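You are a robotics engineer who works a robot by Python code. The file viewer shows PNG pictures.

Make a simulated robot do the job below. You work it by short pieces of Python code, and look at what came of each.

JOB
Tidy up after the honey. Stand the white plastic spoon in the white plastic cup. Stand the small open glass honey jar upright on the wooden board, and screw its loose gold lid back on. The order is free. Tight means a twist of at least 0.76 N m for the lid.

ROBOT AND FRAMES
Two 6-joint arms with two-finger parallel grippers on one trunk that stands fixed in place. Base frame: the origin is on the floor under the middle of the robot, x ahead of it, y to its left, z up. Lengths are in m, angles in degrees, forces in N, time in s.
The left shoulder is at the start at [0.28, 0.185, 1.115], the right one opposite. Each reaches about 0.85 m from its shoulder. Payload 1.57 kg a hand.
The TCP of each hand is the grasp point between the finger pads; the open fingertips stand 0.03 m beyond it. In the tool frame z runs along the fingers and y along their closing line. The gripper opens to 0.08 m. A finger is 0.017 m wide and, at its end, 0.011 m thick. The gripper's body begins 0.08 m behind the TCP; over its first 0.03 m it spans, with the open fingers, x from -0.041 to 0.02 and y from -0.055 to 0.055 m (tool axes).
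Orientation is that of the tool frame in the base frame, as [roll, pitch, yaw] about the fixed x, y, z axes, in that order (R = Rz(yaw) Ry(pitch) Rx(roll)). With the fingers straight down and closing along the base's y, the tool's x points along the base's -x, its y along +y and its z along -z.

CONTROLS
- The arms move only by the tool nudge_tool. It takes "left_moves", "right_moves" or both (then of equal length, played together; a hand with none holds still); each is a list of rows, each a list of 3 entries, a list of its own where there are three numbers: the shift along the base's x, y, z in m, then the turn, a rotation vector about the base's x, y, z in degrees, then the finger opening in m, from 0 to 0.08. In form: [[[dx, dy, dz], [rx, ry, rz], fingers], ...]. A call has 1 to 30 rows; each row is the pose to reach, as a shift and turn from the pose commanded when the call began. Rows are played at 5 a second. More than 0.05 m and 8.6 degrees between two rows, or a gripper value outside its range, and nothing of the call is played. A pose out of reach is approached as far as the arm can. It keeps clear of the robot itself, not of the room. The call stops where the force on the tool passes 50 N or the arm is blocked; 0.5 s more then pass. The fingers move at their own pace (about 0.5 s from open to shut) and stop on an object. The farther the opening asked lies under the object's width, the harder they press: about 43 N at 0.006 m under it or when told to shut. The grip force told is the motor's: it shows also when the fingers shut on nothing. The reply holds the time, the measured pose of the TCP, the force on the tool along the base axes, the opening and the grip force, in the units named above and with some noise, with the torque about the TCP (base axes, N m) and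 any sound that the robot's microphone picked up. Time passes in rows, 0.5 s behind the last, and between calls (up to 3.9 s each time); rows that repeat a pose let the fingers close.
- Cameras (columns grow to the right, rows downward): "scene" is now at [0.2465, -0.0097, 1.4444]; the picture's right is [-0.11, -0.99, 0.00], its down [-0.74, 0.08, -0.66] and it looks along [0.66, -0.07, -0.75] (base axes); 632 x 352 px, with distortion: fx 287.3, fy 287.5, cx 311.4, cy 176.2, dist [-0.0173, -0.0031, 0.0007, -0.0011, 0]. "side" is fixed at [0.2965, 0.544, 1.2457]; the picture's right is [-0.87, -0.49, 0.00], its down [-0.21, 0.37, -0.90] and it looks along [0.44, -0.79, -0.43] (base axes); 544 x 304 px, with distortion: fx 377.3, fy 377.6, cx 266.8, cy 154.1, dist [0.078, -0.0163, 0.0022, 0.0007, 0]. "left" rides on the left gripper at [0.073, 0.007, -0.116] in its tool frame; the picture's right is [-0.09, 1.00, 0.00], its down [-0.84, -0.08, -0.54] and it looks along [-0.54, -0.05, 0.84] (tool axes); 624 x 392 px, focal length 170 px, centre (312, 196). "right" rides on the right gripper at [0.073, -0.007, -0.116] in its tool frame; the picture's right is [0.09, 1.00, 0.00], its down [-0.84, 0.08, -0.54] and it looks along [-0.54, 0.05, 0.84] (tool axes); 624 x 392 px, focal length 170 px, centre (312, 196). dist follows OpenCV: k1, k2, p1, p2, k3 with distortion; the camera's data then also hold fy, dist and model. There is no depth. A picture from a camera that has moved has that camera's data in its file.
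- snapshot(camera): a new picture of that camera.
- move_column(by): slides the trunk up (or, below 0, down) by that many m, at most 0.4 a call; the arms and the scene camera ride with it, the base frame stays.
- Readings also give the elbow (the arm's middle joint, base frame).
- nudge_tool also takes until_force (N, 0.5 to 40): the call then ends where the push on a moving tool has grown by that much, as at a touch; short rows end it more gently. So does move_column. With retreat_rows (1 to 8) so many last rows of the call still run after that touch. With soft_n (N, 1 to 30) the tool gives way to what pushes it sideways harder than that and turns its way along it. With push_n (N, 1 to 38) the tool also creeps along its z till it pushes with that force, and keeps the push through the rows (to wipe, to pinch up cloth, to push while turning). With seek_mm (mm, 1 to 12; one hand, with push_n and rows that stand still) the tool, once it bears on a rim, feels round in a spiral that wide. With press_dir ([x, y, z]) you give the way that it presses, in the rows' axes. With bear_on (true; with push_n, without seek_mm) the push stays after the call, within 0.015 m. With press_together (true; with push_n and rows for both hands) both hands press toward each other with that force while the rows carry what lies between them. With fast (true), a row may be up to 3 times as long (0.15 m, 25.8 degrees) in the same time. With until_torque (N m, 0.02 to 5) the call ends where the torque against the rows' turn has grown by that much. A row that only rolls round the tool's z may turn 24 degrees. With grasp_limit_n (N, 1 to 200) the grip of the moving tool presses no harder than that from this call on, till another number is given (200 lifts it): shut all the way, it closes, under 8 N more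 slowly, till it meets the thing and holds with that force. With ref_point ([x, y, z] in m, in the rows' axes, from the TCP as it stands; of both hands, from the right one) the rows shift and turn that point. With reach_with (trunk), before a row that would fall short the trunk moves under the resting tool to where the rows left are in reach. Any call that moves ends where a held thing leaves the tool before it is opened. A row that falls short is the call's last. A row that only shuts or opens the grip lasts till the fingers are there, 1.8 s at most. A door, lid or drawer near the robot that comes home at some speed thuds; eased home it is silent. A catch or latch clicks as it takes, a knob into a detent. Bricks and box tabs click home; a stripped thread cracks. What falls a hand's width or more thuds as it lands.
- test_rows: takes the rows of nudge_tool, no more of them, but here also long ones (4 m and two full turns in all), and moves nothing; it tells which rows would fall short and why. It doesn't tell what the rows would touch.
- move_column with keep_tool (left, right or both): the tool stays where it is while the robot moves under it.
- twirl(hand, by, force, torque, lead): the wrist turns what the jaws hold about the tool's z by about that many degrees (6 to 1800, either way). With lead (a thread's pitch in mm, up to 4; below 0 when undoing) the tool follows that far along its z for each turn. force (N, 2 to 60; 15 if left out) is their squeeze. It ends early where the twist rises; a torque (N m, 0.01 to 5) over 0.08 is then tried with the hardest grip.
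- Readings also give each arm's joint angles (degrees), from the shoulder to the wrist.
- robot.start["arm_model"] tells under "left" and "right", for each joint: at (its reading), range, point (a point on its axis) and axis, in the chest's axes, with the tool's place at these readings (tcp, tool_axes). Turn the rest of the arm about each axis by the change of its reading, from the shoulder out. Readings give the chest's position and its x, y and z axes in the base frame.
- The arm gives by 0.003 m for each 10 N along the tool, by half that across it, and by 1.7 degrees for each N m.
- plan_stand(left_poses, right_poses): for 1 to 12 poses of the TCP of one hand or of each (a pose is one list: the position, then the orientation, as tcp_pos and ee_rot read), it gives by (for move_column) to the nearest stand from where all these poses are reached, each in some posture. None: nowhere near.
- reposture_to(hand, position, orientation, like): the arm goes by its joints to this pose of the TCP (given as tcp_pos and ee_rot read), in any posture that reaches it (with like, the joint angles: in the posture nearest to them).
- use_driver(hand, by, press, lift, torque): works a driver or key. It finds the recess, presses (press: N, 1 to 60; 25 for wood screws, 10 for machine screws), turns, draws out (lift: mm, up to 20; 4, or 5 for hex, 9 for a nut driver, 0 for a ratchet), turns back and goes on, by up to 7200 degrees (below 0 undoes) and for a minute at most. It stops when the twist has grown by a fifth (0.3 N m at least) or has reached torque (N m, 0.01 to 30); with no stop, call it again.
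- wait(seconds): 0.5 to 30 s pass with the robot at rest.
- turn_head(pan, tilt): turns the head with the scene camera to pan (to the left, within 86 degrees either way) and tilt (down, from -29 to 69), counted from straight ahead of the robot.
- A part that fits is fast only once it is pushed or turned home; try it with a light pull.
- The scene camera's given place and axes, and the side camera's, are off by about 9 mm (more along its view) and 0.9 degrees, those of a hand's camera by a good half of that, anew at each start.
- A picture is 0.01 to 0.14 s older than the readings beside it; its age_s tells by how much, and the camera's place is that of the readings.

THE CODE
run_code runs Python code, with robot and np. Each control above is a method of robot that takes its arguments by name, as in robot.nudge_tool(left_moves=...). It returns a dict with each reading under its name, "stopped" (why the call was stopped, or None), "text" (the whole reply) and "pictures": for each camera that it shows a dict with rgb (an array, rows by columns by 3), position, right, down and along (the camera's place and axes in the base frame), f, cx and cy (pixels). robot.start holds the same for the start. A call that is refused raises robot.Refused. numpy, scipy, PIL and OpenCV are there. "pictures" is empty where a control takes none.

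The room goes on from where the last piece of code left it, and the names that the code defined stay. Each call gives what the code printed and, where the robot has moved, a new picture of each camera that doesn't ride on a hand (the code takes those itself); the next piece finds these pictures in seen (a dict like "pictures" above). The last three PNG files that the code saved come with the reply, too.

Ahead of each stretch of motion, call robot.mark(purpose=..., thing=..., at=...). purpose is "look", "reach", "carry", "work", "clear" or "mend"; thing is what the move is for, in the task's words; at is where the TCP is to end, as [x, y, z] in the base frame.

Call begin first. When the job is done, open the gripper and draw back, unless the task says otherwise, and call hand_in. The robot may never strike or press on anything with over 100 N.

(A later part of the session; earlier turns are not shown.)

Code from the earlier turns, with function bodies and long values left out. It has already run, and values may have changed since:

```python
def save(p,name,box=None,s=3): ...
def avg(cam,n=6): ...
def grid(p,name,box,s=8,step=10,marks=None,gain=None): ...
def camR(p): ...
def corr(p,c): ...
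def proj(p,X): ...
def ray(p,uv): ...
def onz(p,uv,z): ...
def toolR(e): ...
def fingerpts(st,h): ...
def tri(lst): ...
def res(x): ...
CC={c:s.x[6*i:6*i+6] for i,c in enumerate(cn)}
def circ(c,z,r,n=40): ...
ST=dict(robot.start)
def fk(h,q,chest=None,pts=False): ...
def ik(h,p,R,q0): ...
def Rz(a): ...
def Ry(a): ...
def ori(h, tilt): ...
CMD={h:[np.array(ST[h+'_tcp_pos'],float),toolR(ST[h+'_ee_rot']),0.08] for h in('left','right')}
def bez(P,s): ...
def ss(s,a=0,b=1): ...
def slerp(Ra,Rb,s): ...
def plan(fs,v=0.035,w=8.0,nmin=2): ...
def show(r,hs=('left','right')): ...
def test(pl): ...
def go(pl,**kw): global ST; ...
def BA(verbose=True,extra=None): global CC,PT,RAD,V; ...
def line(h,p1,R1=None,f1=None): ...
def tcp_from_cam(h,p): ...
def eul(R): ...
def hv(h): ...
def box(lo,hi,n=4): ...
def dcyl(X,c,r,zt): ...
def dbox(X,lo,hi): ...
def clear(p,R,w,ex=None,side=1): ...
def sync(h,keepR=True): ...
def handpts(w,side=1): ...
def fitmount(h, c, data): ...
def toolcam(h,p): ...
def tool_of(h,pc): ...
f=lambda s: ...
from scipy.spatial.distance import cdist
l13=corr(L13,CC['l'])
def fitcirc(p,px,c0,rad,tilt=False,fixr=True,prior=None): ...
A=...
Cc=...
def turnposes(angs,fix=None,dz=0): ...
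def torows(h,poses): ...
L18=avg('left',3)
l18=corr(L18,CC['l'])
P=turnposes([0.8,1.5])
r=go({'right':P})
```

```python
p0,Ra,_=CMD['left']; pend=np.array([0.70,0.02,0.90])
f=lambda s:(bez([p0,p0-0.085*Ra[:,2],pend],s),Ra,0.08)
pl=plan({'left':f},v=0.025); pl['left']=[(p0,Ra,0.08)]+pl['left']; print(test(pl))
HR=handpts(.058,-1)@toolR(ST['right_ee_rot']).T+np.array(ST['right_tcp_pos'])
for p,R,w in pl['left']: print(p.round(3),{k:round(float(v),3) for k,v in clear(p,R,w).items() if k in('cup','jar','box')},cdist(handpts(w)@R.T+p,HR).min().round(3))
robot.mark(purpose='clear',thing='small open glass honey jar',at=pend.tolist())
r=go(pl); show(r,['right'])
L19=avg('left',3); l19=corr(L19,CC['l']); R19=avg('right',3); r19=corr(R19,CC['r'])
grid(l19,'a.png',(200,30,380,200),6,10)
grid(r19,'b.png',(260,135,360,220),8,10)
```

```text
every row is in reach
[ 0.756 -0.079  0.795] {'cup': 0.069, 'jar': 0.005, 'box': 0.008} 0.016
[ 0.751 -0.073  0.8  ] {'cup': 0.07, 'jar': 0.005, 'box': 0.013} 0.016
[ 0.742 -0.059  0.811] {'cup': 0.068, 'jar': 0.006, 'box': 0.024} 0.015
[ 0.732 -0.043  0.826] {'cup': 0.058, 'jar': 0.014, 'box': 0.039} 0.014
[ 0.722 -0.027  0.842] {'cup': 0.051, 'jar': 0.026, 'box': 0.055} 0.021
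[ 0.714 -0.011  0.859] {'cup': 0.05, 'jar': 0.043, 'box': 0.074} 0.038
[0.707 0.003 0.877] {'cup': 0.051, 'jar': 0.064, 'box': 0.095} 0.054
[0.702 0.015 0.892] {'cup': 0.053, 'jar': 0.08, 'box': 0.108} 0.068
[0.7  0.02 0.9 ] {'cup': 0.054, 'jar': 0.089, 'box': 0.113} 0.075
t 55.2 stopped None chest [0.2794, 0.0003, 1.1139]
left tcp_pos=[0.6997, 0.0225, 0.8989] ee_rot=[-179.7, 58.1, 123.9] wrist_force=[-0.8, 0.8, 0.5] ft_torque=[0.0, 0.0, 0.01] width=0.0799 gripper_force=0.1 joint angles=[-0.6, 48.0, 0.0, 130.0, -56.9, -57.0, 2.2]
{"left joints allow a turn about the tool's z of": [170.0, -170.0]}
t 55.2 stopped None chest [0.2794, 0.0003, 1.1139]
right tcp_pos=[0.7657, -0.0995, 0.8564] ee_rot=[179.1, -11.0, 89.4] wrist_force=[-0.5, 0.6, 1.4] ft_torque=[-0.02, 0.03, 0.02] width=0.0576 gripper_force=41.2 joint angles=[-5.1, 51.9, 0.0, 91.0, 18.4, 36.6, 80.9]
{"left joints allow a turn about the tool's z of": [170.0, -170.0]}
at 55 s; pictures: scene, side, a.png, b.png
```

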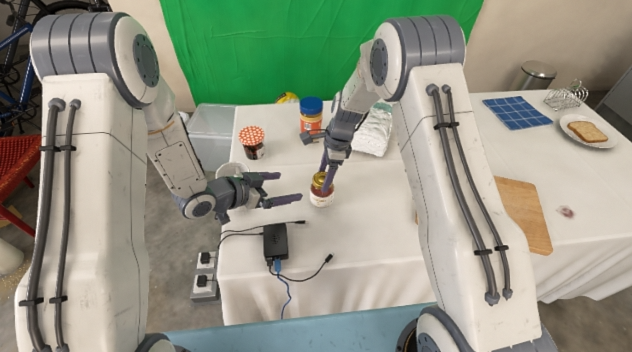

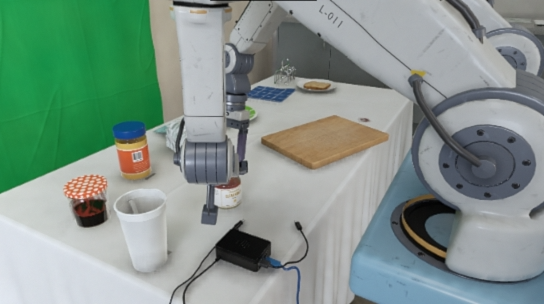

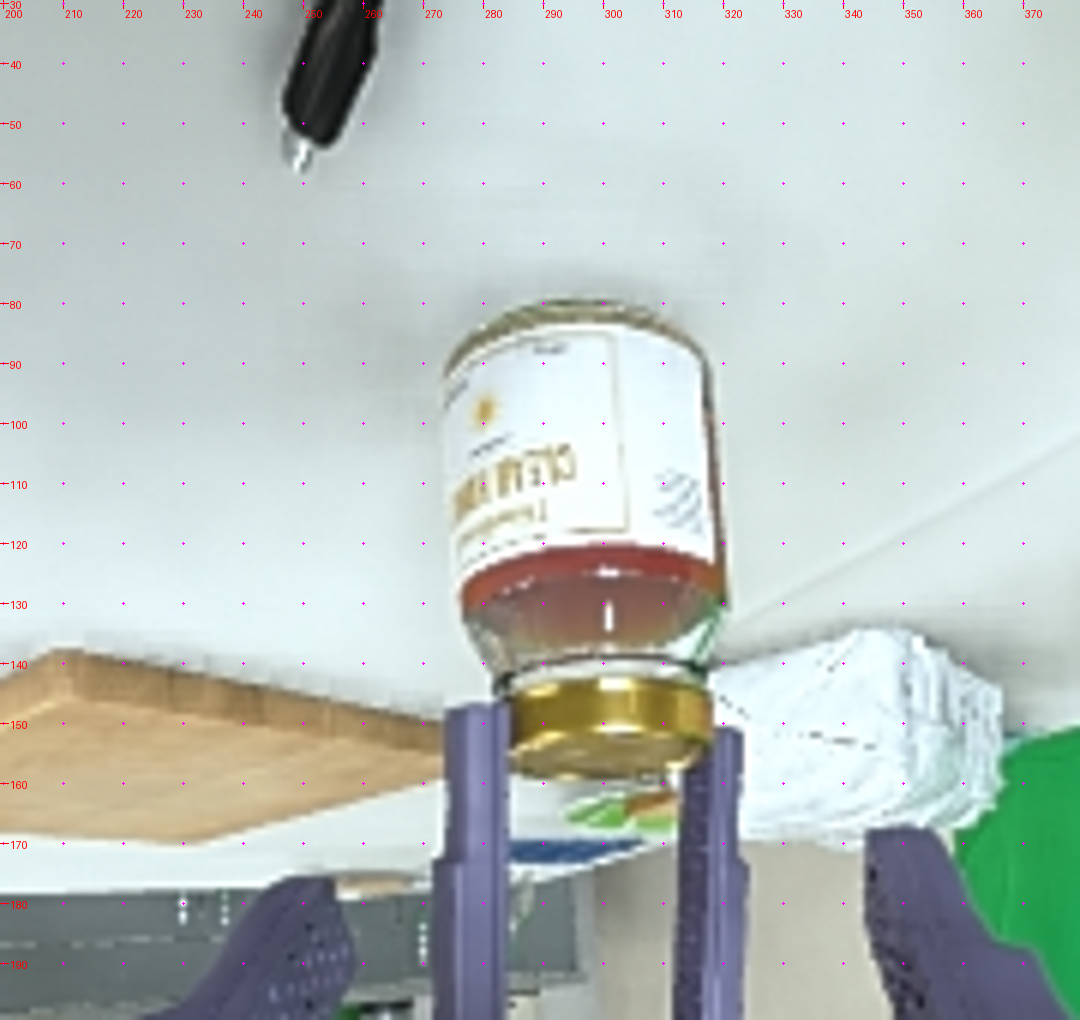

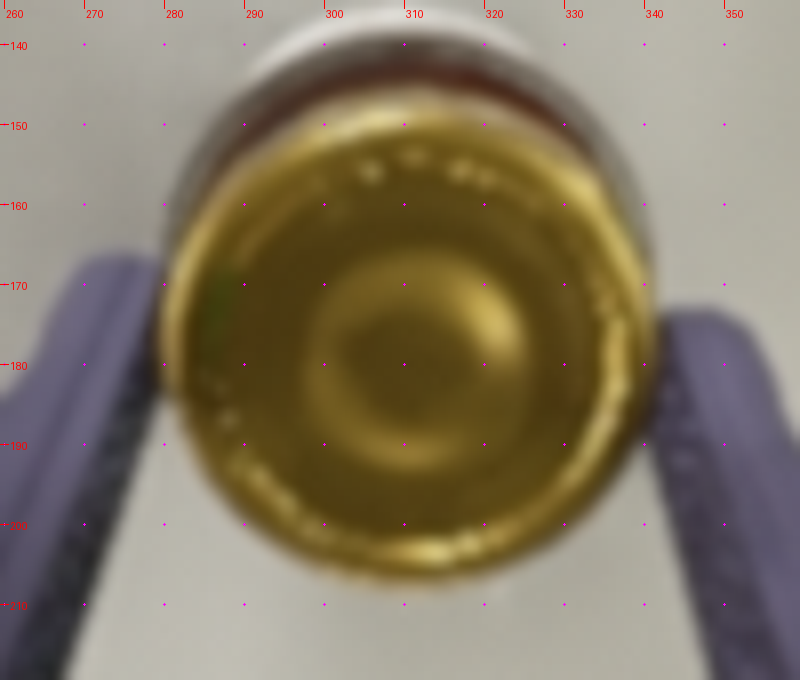

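```python
zt0=ST['right_tcp_pos'][2]
p0,Ra,_=CMD['right']; p0=p0.copy(); p0[2]=zt0; CMD['right'][0]=p0
tgt=np.array([0.718,-0.515,zt0+0.019])
robot.mark(purpose='carry',thing='small open glass honey jar',at=tgt.round(4).tolist())
r=go({'right':[(p0+[0,0,z],Ra,0.0) for z in(0.002,0.006,0.011)]})
if r['stopped'] is None and r['right_wrist_force'][2]<-1.5 and r['right_width']>0.055:
    p1=CMD['right'][0]; e=tgt+[0,0,0.008]
    f=lambda s:(bez([p1,p1+[0,0,0.06],(p1+e)/2+[0,0,0.045],e+[0,0,0.055],e],s),Ra,0.0)
    pl=plan({'right':f},v=0.028); print(len(pl['right']),test(pl))
    print([(round(p[1],2),round(p[2]-zt0,3)) for p,_,_ in pl['right']])
    r=go(pl)
sd20=corr(avg('side',4),CC['sd']); l20=corr(avg('left',3),CC['l'])
grid(sd20,'a.png',(250,70,400,180),7,10)
grid(l20,'b.png',(160,110,280,200),8,10)
```

```text
t 56.2 stopped None chest [0.2795, 0.0003, 1.1139]
right tcp_pos=[0.7679, -0.0982, 0.8668] ee_rot=[179.1, -11.0, 89.5] wrist_force=[0.4, -0.7, -4.5] ft_torque=[-0.04, 0.03, -0.01] width=0.0576 gripper_force=40.9 joint angles=[-5.2, 50.9, 0.0, 90.8, 17.9, 37.7, 81.6]
{"right joints allow a turn about the tool's z of": [90.0, -250.0]}
18 every row is in reach
[(np.float64(-0.1), np.float64(0.022)), (np.float64(-0.12), np.float64(0.036)), (np.float64(-0.14), np.float64(0.046)), (np.float64(-0.17), np.float64(0.052)), (np.float64(-0.2), np.float64(0.056)), (np.float64(-0.22), np.float64(0.059)), (np.float64(-0.25), np.float64(0.062)), (np.float64(-0.28), np.float64(0.063)), (np.float64(-0.3), np.float64(0.065)), (np.float64(-0.33), np.float64(0.065)), (np.float64(-0.36), np.float64(0.065)), (np.float64(-0.39), np.float64(0.065)), (np.float64(-0.41), np.float64(0.063)), (np.float64(-0.44), np.float64(0.061)), (np.float64(-0.47), np.float64(0.057)), (np.float64(-0.49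), np.float64(0.05)), (np.float64(-0.51), np.float64(0.037)), (np.float64(-0.52), np.float64(0.027))]
t 60.6 stopped None chest [0.2795, 0.0001, 1.1139]
right tcp_pos=[0.7189, -0.5169, 0.8849] ee_rot=[179.2, -11.1, 89.9] wrist_force=[0.6, 0.3, -5.0] ft_torque=[-0.05, 0.01, 0.03] width=0.0576 gripper_force=41.5 joint angles=[40.7, 63.2, 0.0, 59.1, 9.8, 64.6, 44.7]
{"right joints allow a turn about the tool's z of": [120.0, -210.0]}
at 61 s; pictures: scene, side, a.png, b.png
```

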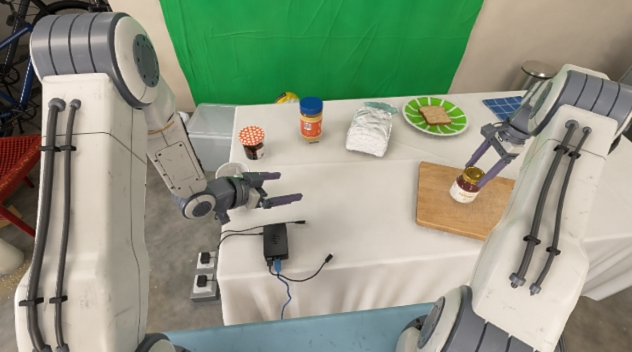

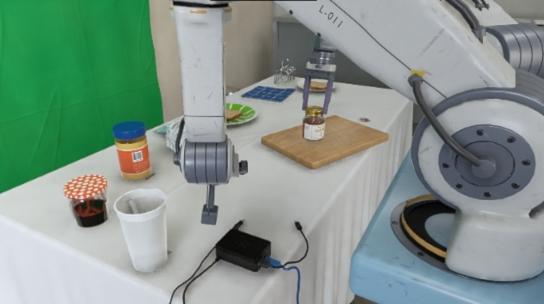

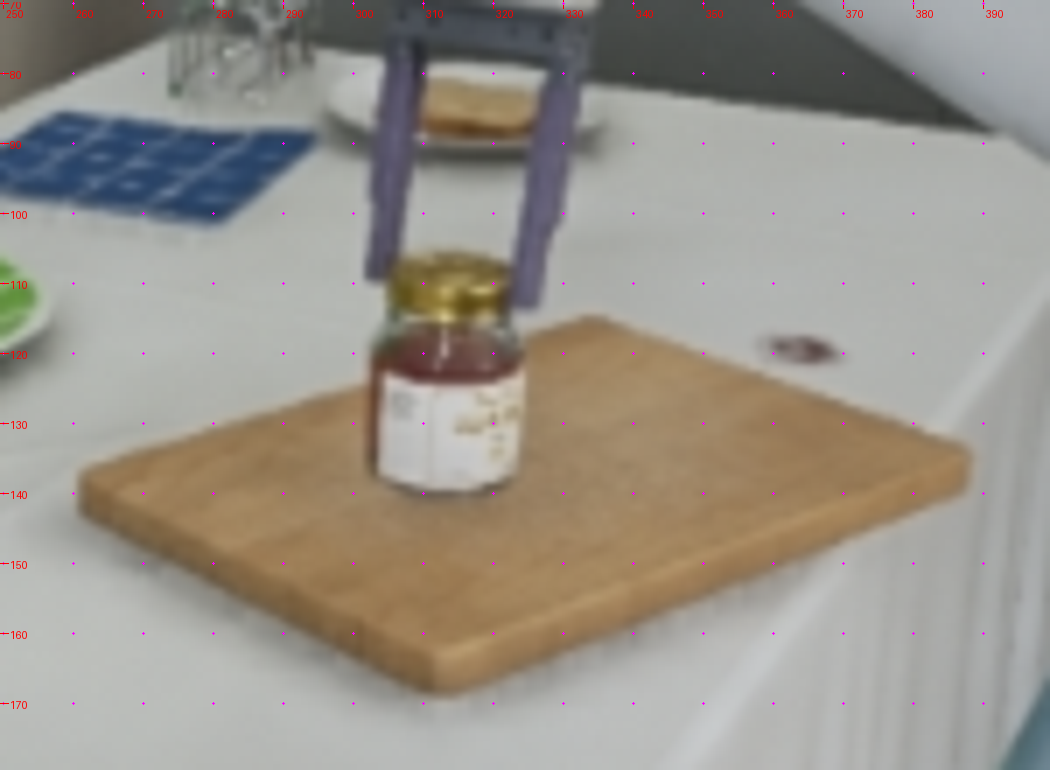

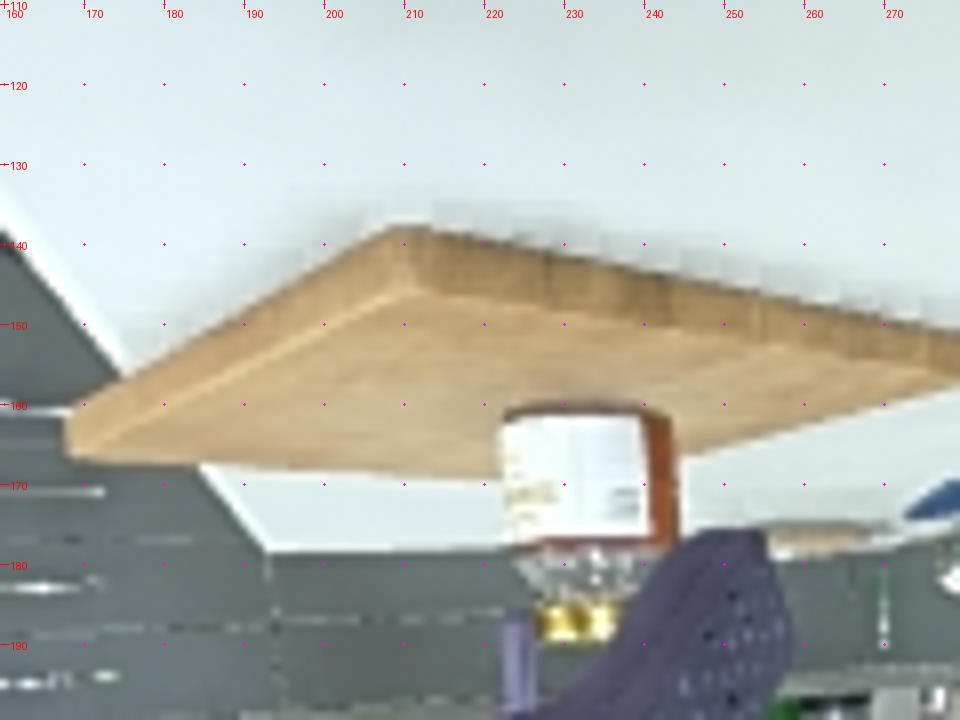

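```python
p,R,w=CMD['right']
r=go({'right':[(p-[0,0,z],R,0.0) for z in np.r_[0.002,0.004,np.arange(0.0055,0.018,0.0012)]]},until_force=5)
```

```text
t 62.6 stopped stopped in row 8 (right hand): the force on the tool changed by as much as was asked; the commanded pose now lies on the row's line, as far along as the tool got chest [0.2795, 0.0001, 1.1138]
right tcp_pos=[0.7178, -0.5174, 0.8799] ee_rot=[179.3, -10.9, 90.0] wrist_force=[0.0, -0.3, -3.7] ft_torque=[-0.07, 0.01, 0.05] width=0.0576 gripper_force=41.8 joint angles=[40.7, 63.5, 0.0, 59.4, 9.7, 63.9, 44.5]
{"right joints allow a turn about the tool's z of": [120.0, -210.0], 'stopped in row 8 (right hand)': "the force on the tool changed by as much as was asked; the commanded pose now lies on the row's line, as far along as the tool got"}
at 63 s; pictures: scene, side
```

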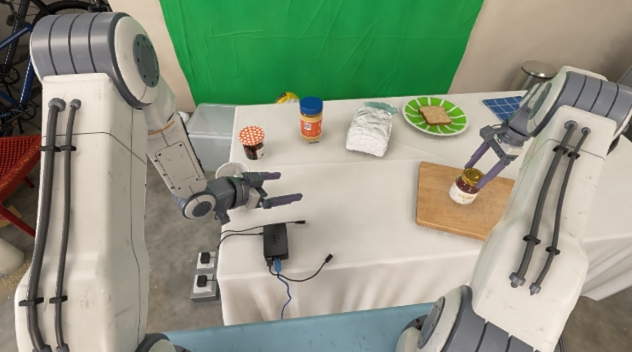

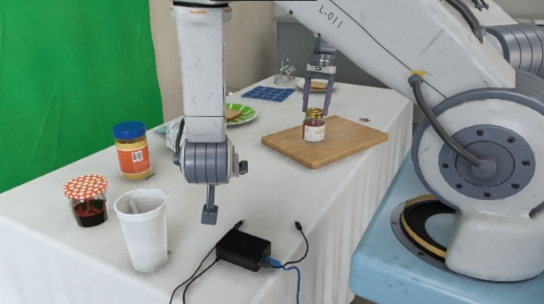

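```python
p,R,w=CMD['right']
r=go({'right':[(p-[0,0,0.0015],R,0.0)]})
if r['right_wrist_force'][2]>-2.2:
    p0,Ra,_=CMD['right']; pend=p0+[-0.06,0.02,0.12]
    f=lambda s:(bez([p0,p0+[0,-0.005,0.08],pend],s),Ra,0.08)
    pl=plan({'right':f},v=0.028); pl['right']=[(p0,Ra,0.08)]+pl['right']; print(test(pl))
    robot.mark(purpose='clear',thing='small open glass honey jar',at=pend.round(4).tolist())
    r=go(pl); show(r,['left'])
SDe=avg('side',4); SCe=avg('scene',4); Re=avg('right',3)
grid(SDe,'a.png',(50,80,400,290),4,20)
grid(SCe,'b.png',(190,85,560,275),4,20)
grid(Re,'c.png',(0,0,624,392),2,50)
```

```text
t 63.1 stopped None chest [0.2794, 0.0002, 1.114]
right tcp_pos=[0.7174, -0.5169, 0.88] ee_rot=[179.2, -10.8, 90.0] wrist_force=[1.4, -1.3, -2.0] ft_torque=[-0.04, 0.0, 0.01] width=0.0576 gripper_force=41.3 joint angles=[40.7, 63.3, 0.0, 60.0, 9.8, 63.4, 44.4]
{"right joints allow a turn about the tool's z of": [120.0, -210.0]}
every row is in reach
t 65.9 stopped None chest [0.2794, 0.0003, 1.1139]
right tcp_pos=[0.6573, -0.4949, 0.9973] ee_rot=[179.0, -10.7, 90.0] wrist_force=[0.1, 0.7, 0.6] ft_torque=[0.0, 0.02, 0.03] width=0.0795 gripper_force=0.1 joint angles=[43.3, 41.7, 0.0, 79.0, 9.2, 66.3, 42.5]
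{"right joints allow a turn about the tool's z of": [130.0, -210.0]}
t 65.9 stopped None chest [0.2794, 0.0003, 1.1139]
left tcp_pos=[0.6997, 0.0225, 0.8988] ee_rot=[-179.7, 58.2, 124.0] wrist_force=[-0.2, 0.7, -0.1] ft_torque=[-0.03, 0.02, 0.03] width=0.0799 gripper_force=0.1 joint angles=[-0.6, 48.0, 0.0, 130.0, -56.9, -57.1, 2.2]
{"right joints allow a turn about the tool's z of": [130.0, -210.0]}
at 66 s; pictures: scene, side, a.png, b.png, c.png
```

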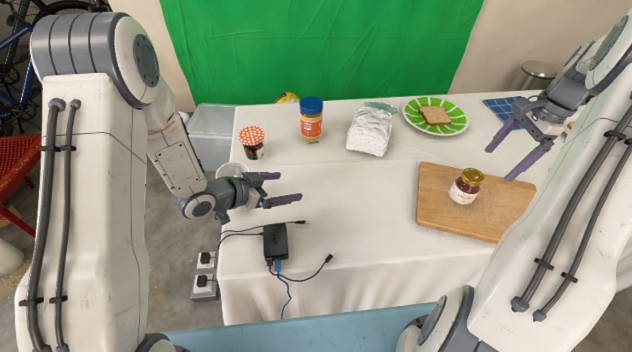

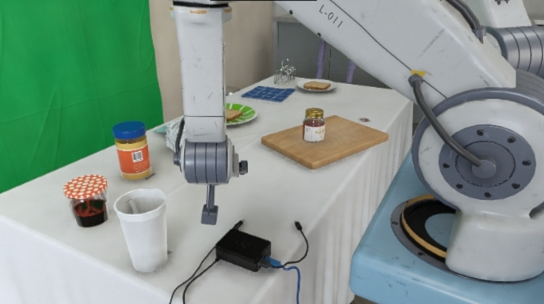

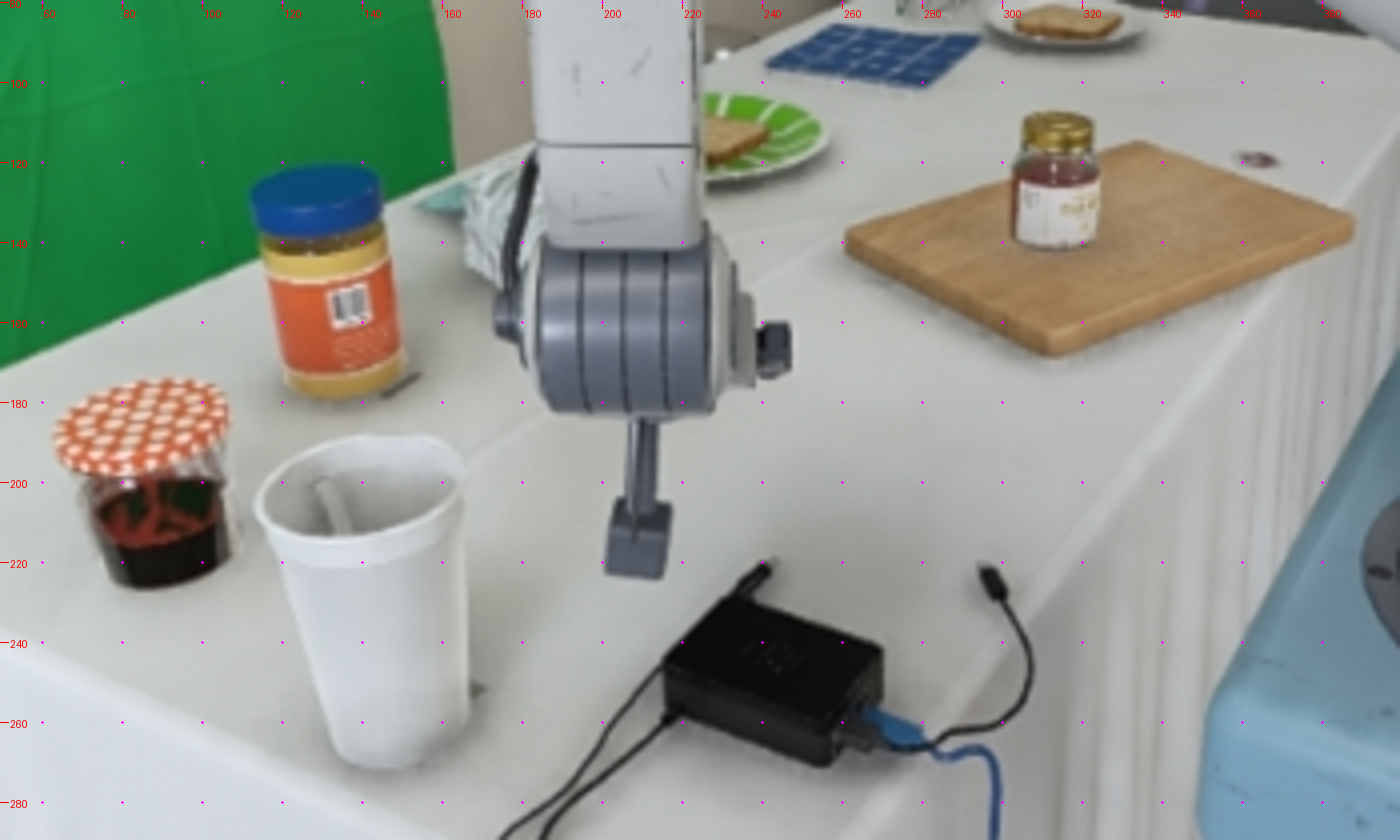

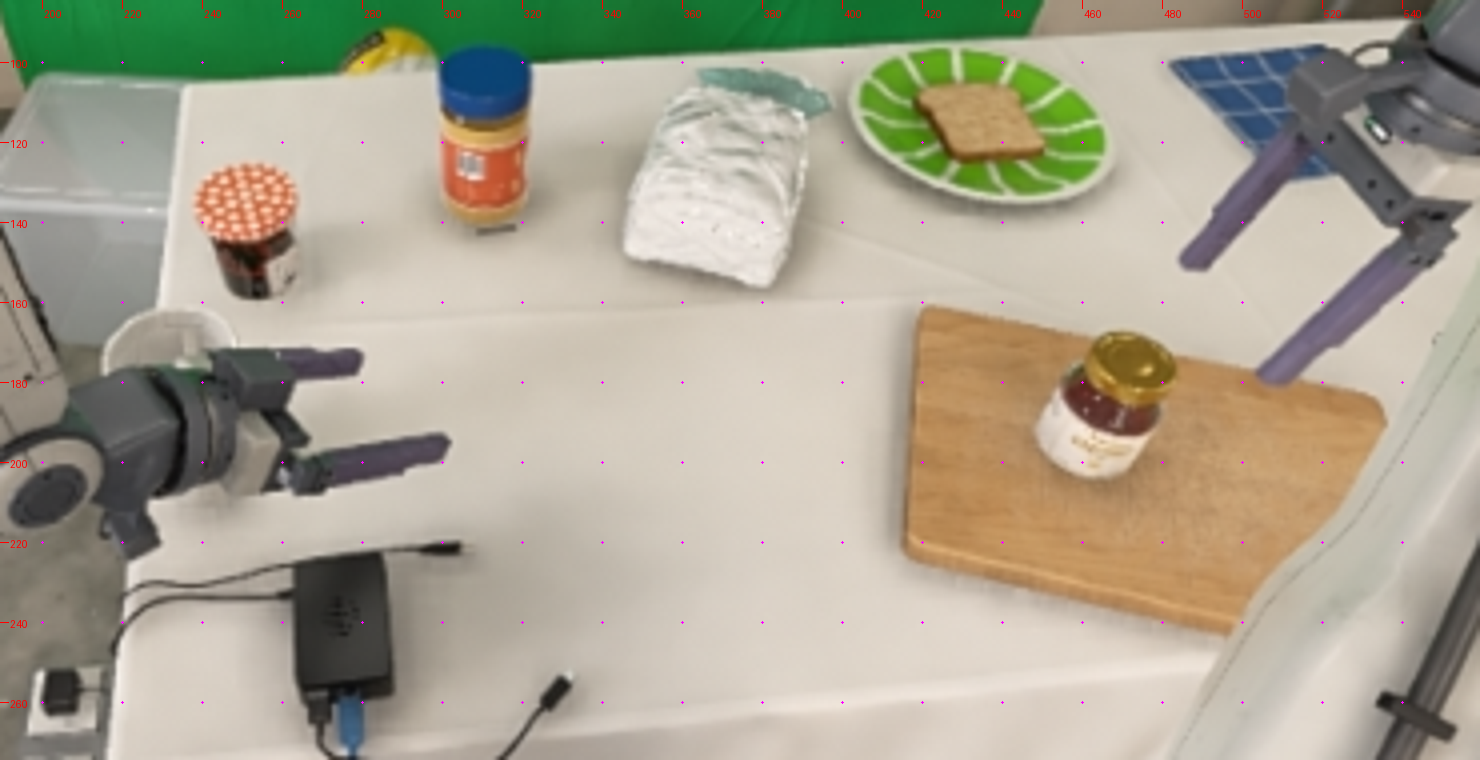

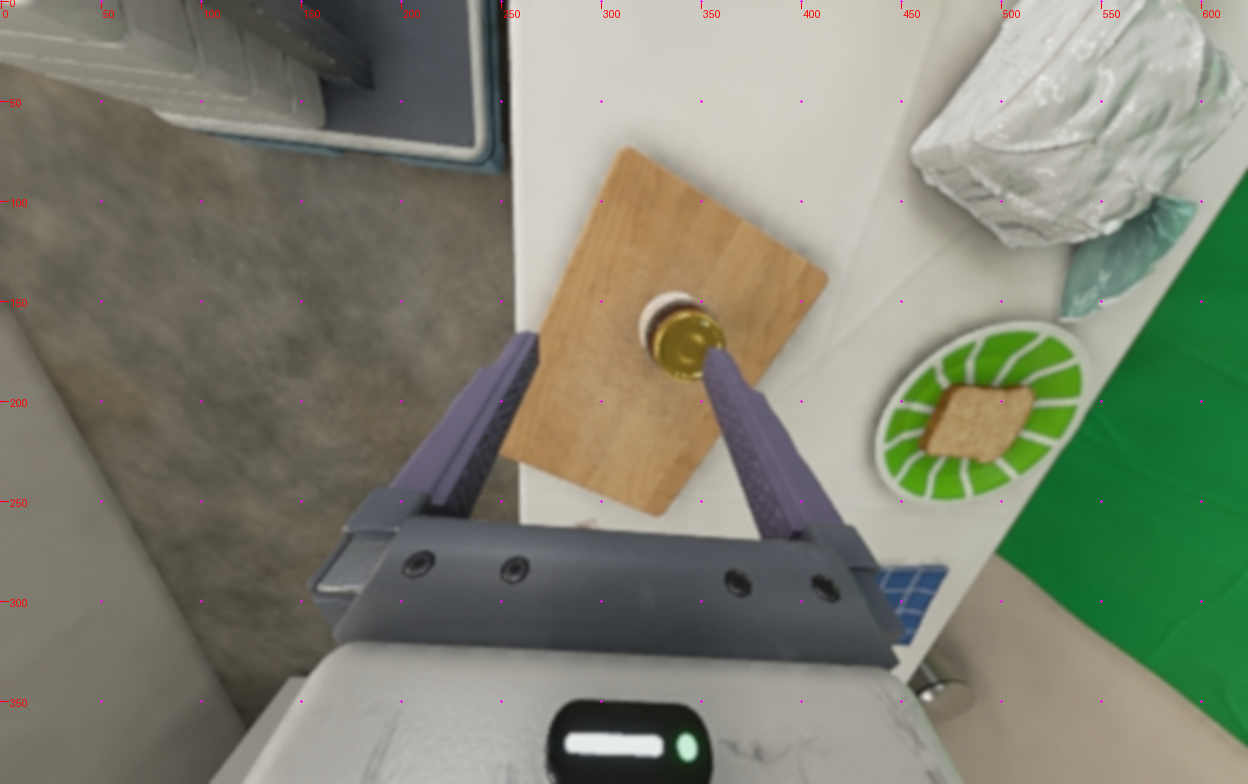

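Request:
hand_in()

```text
Handed in.
```

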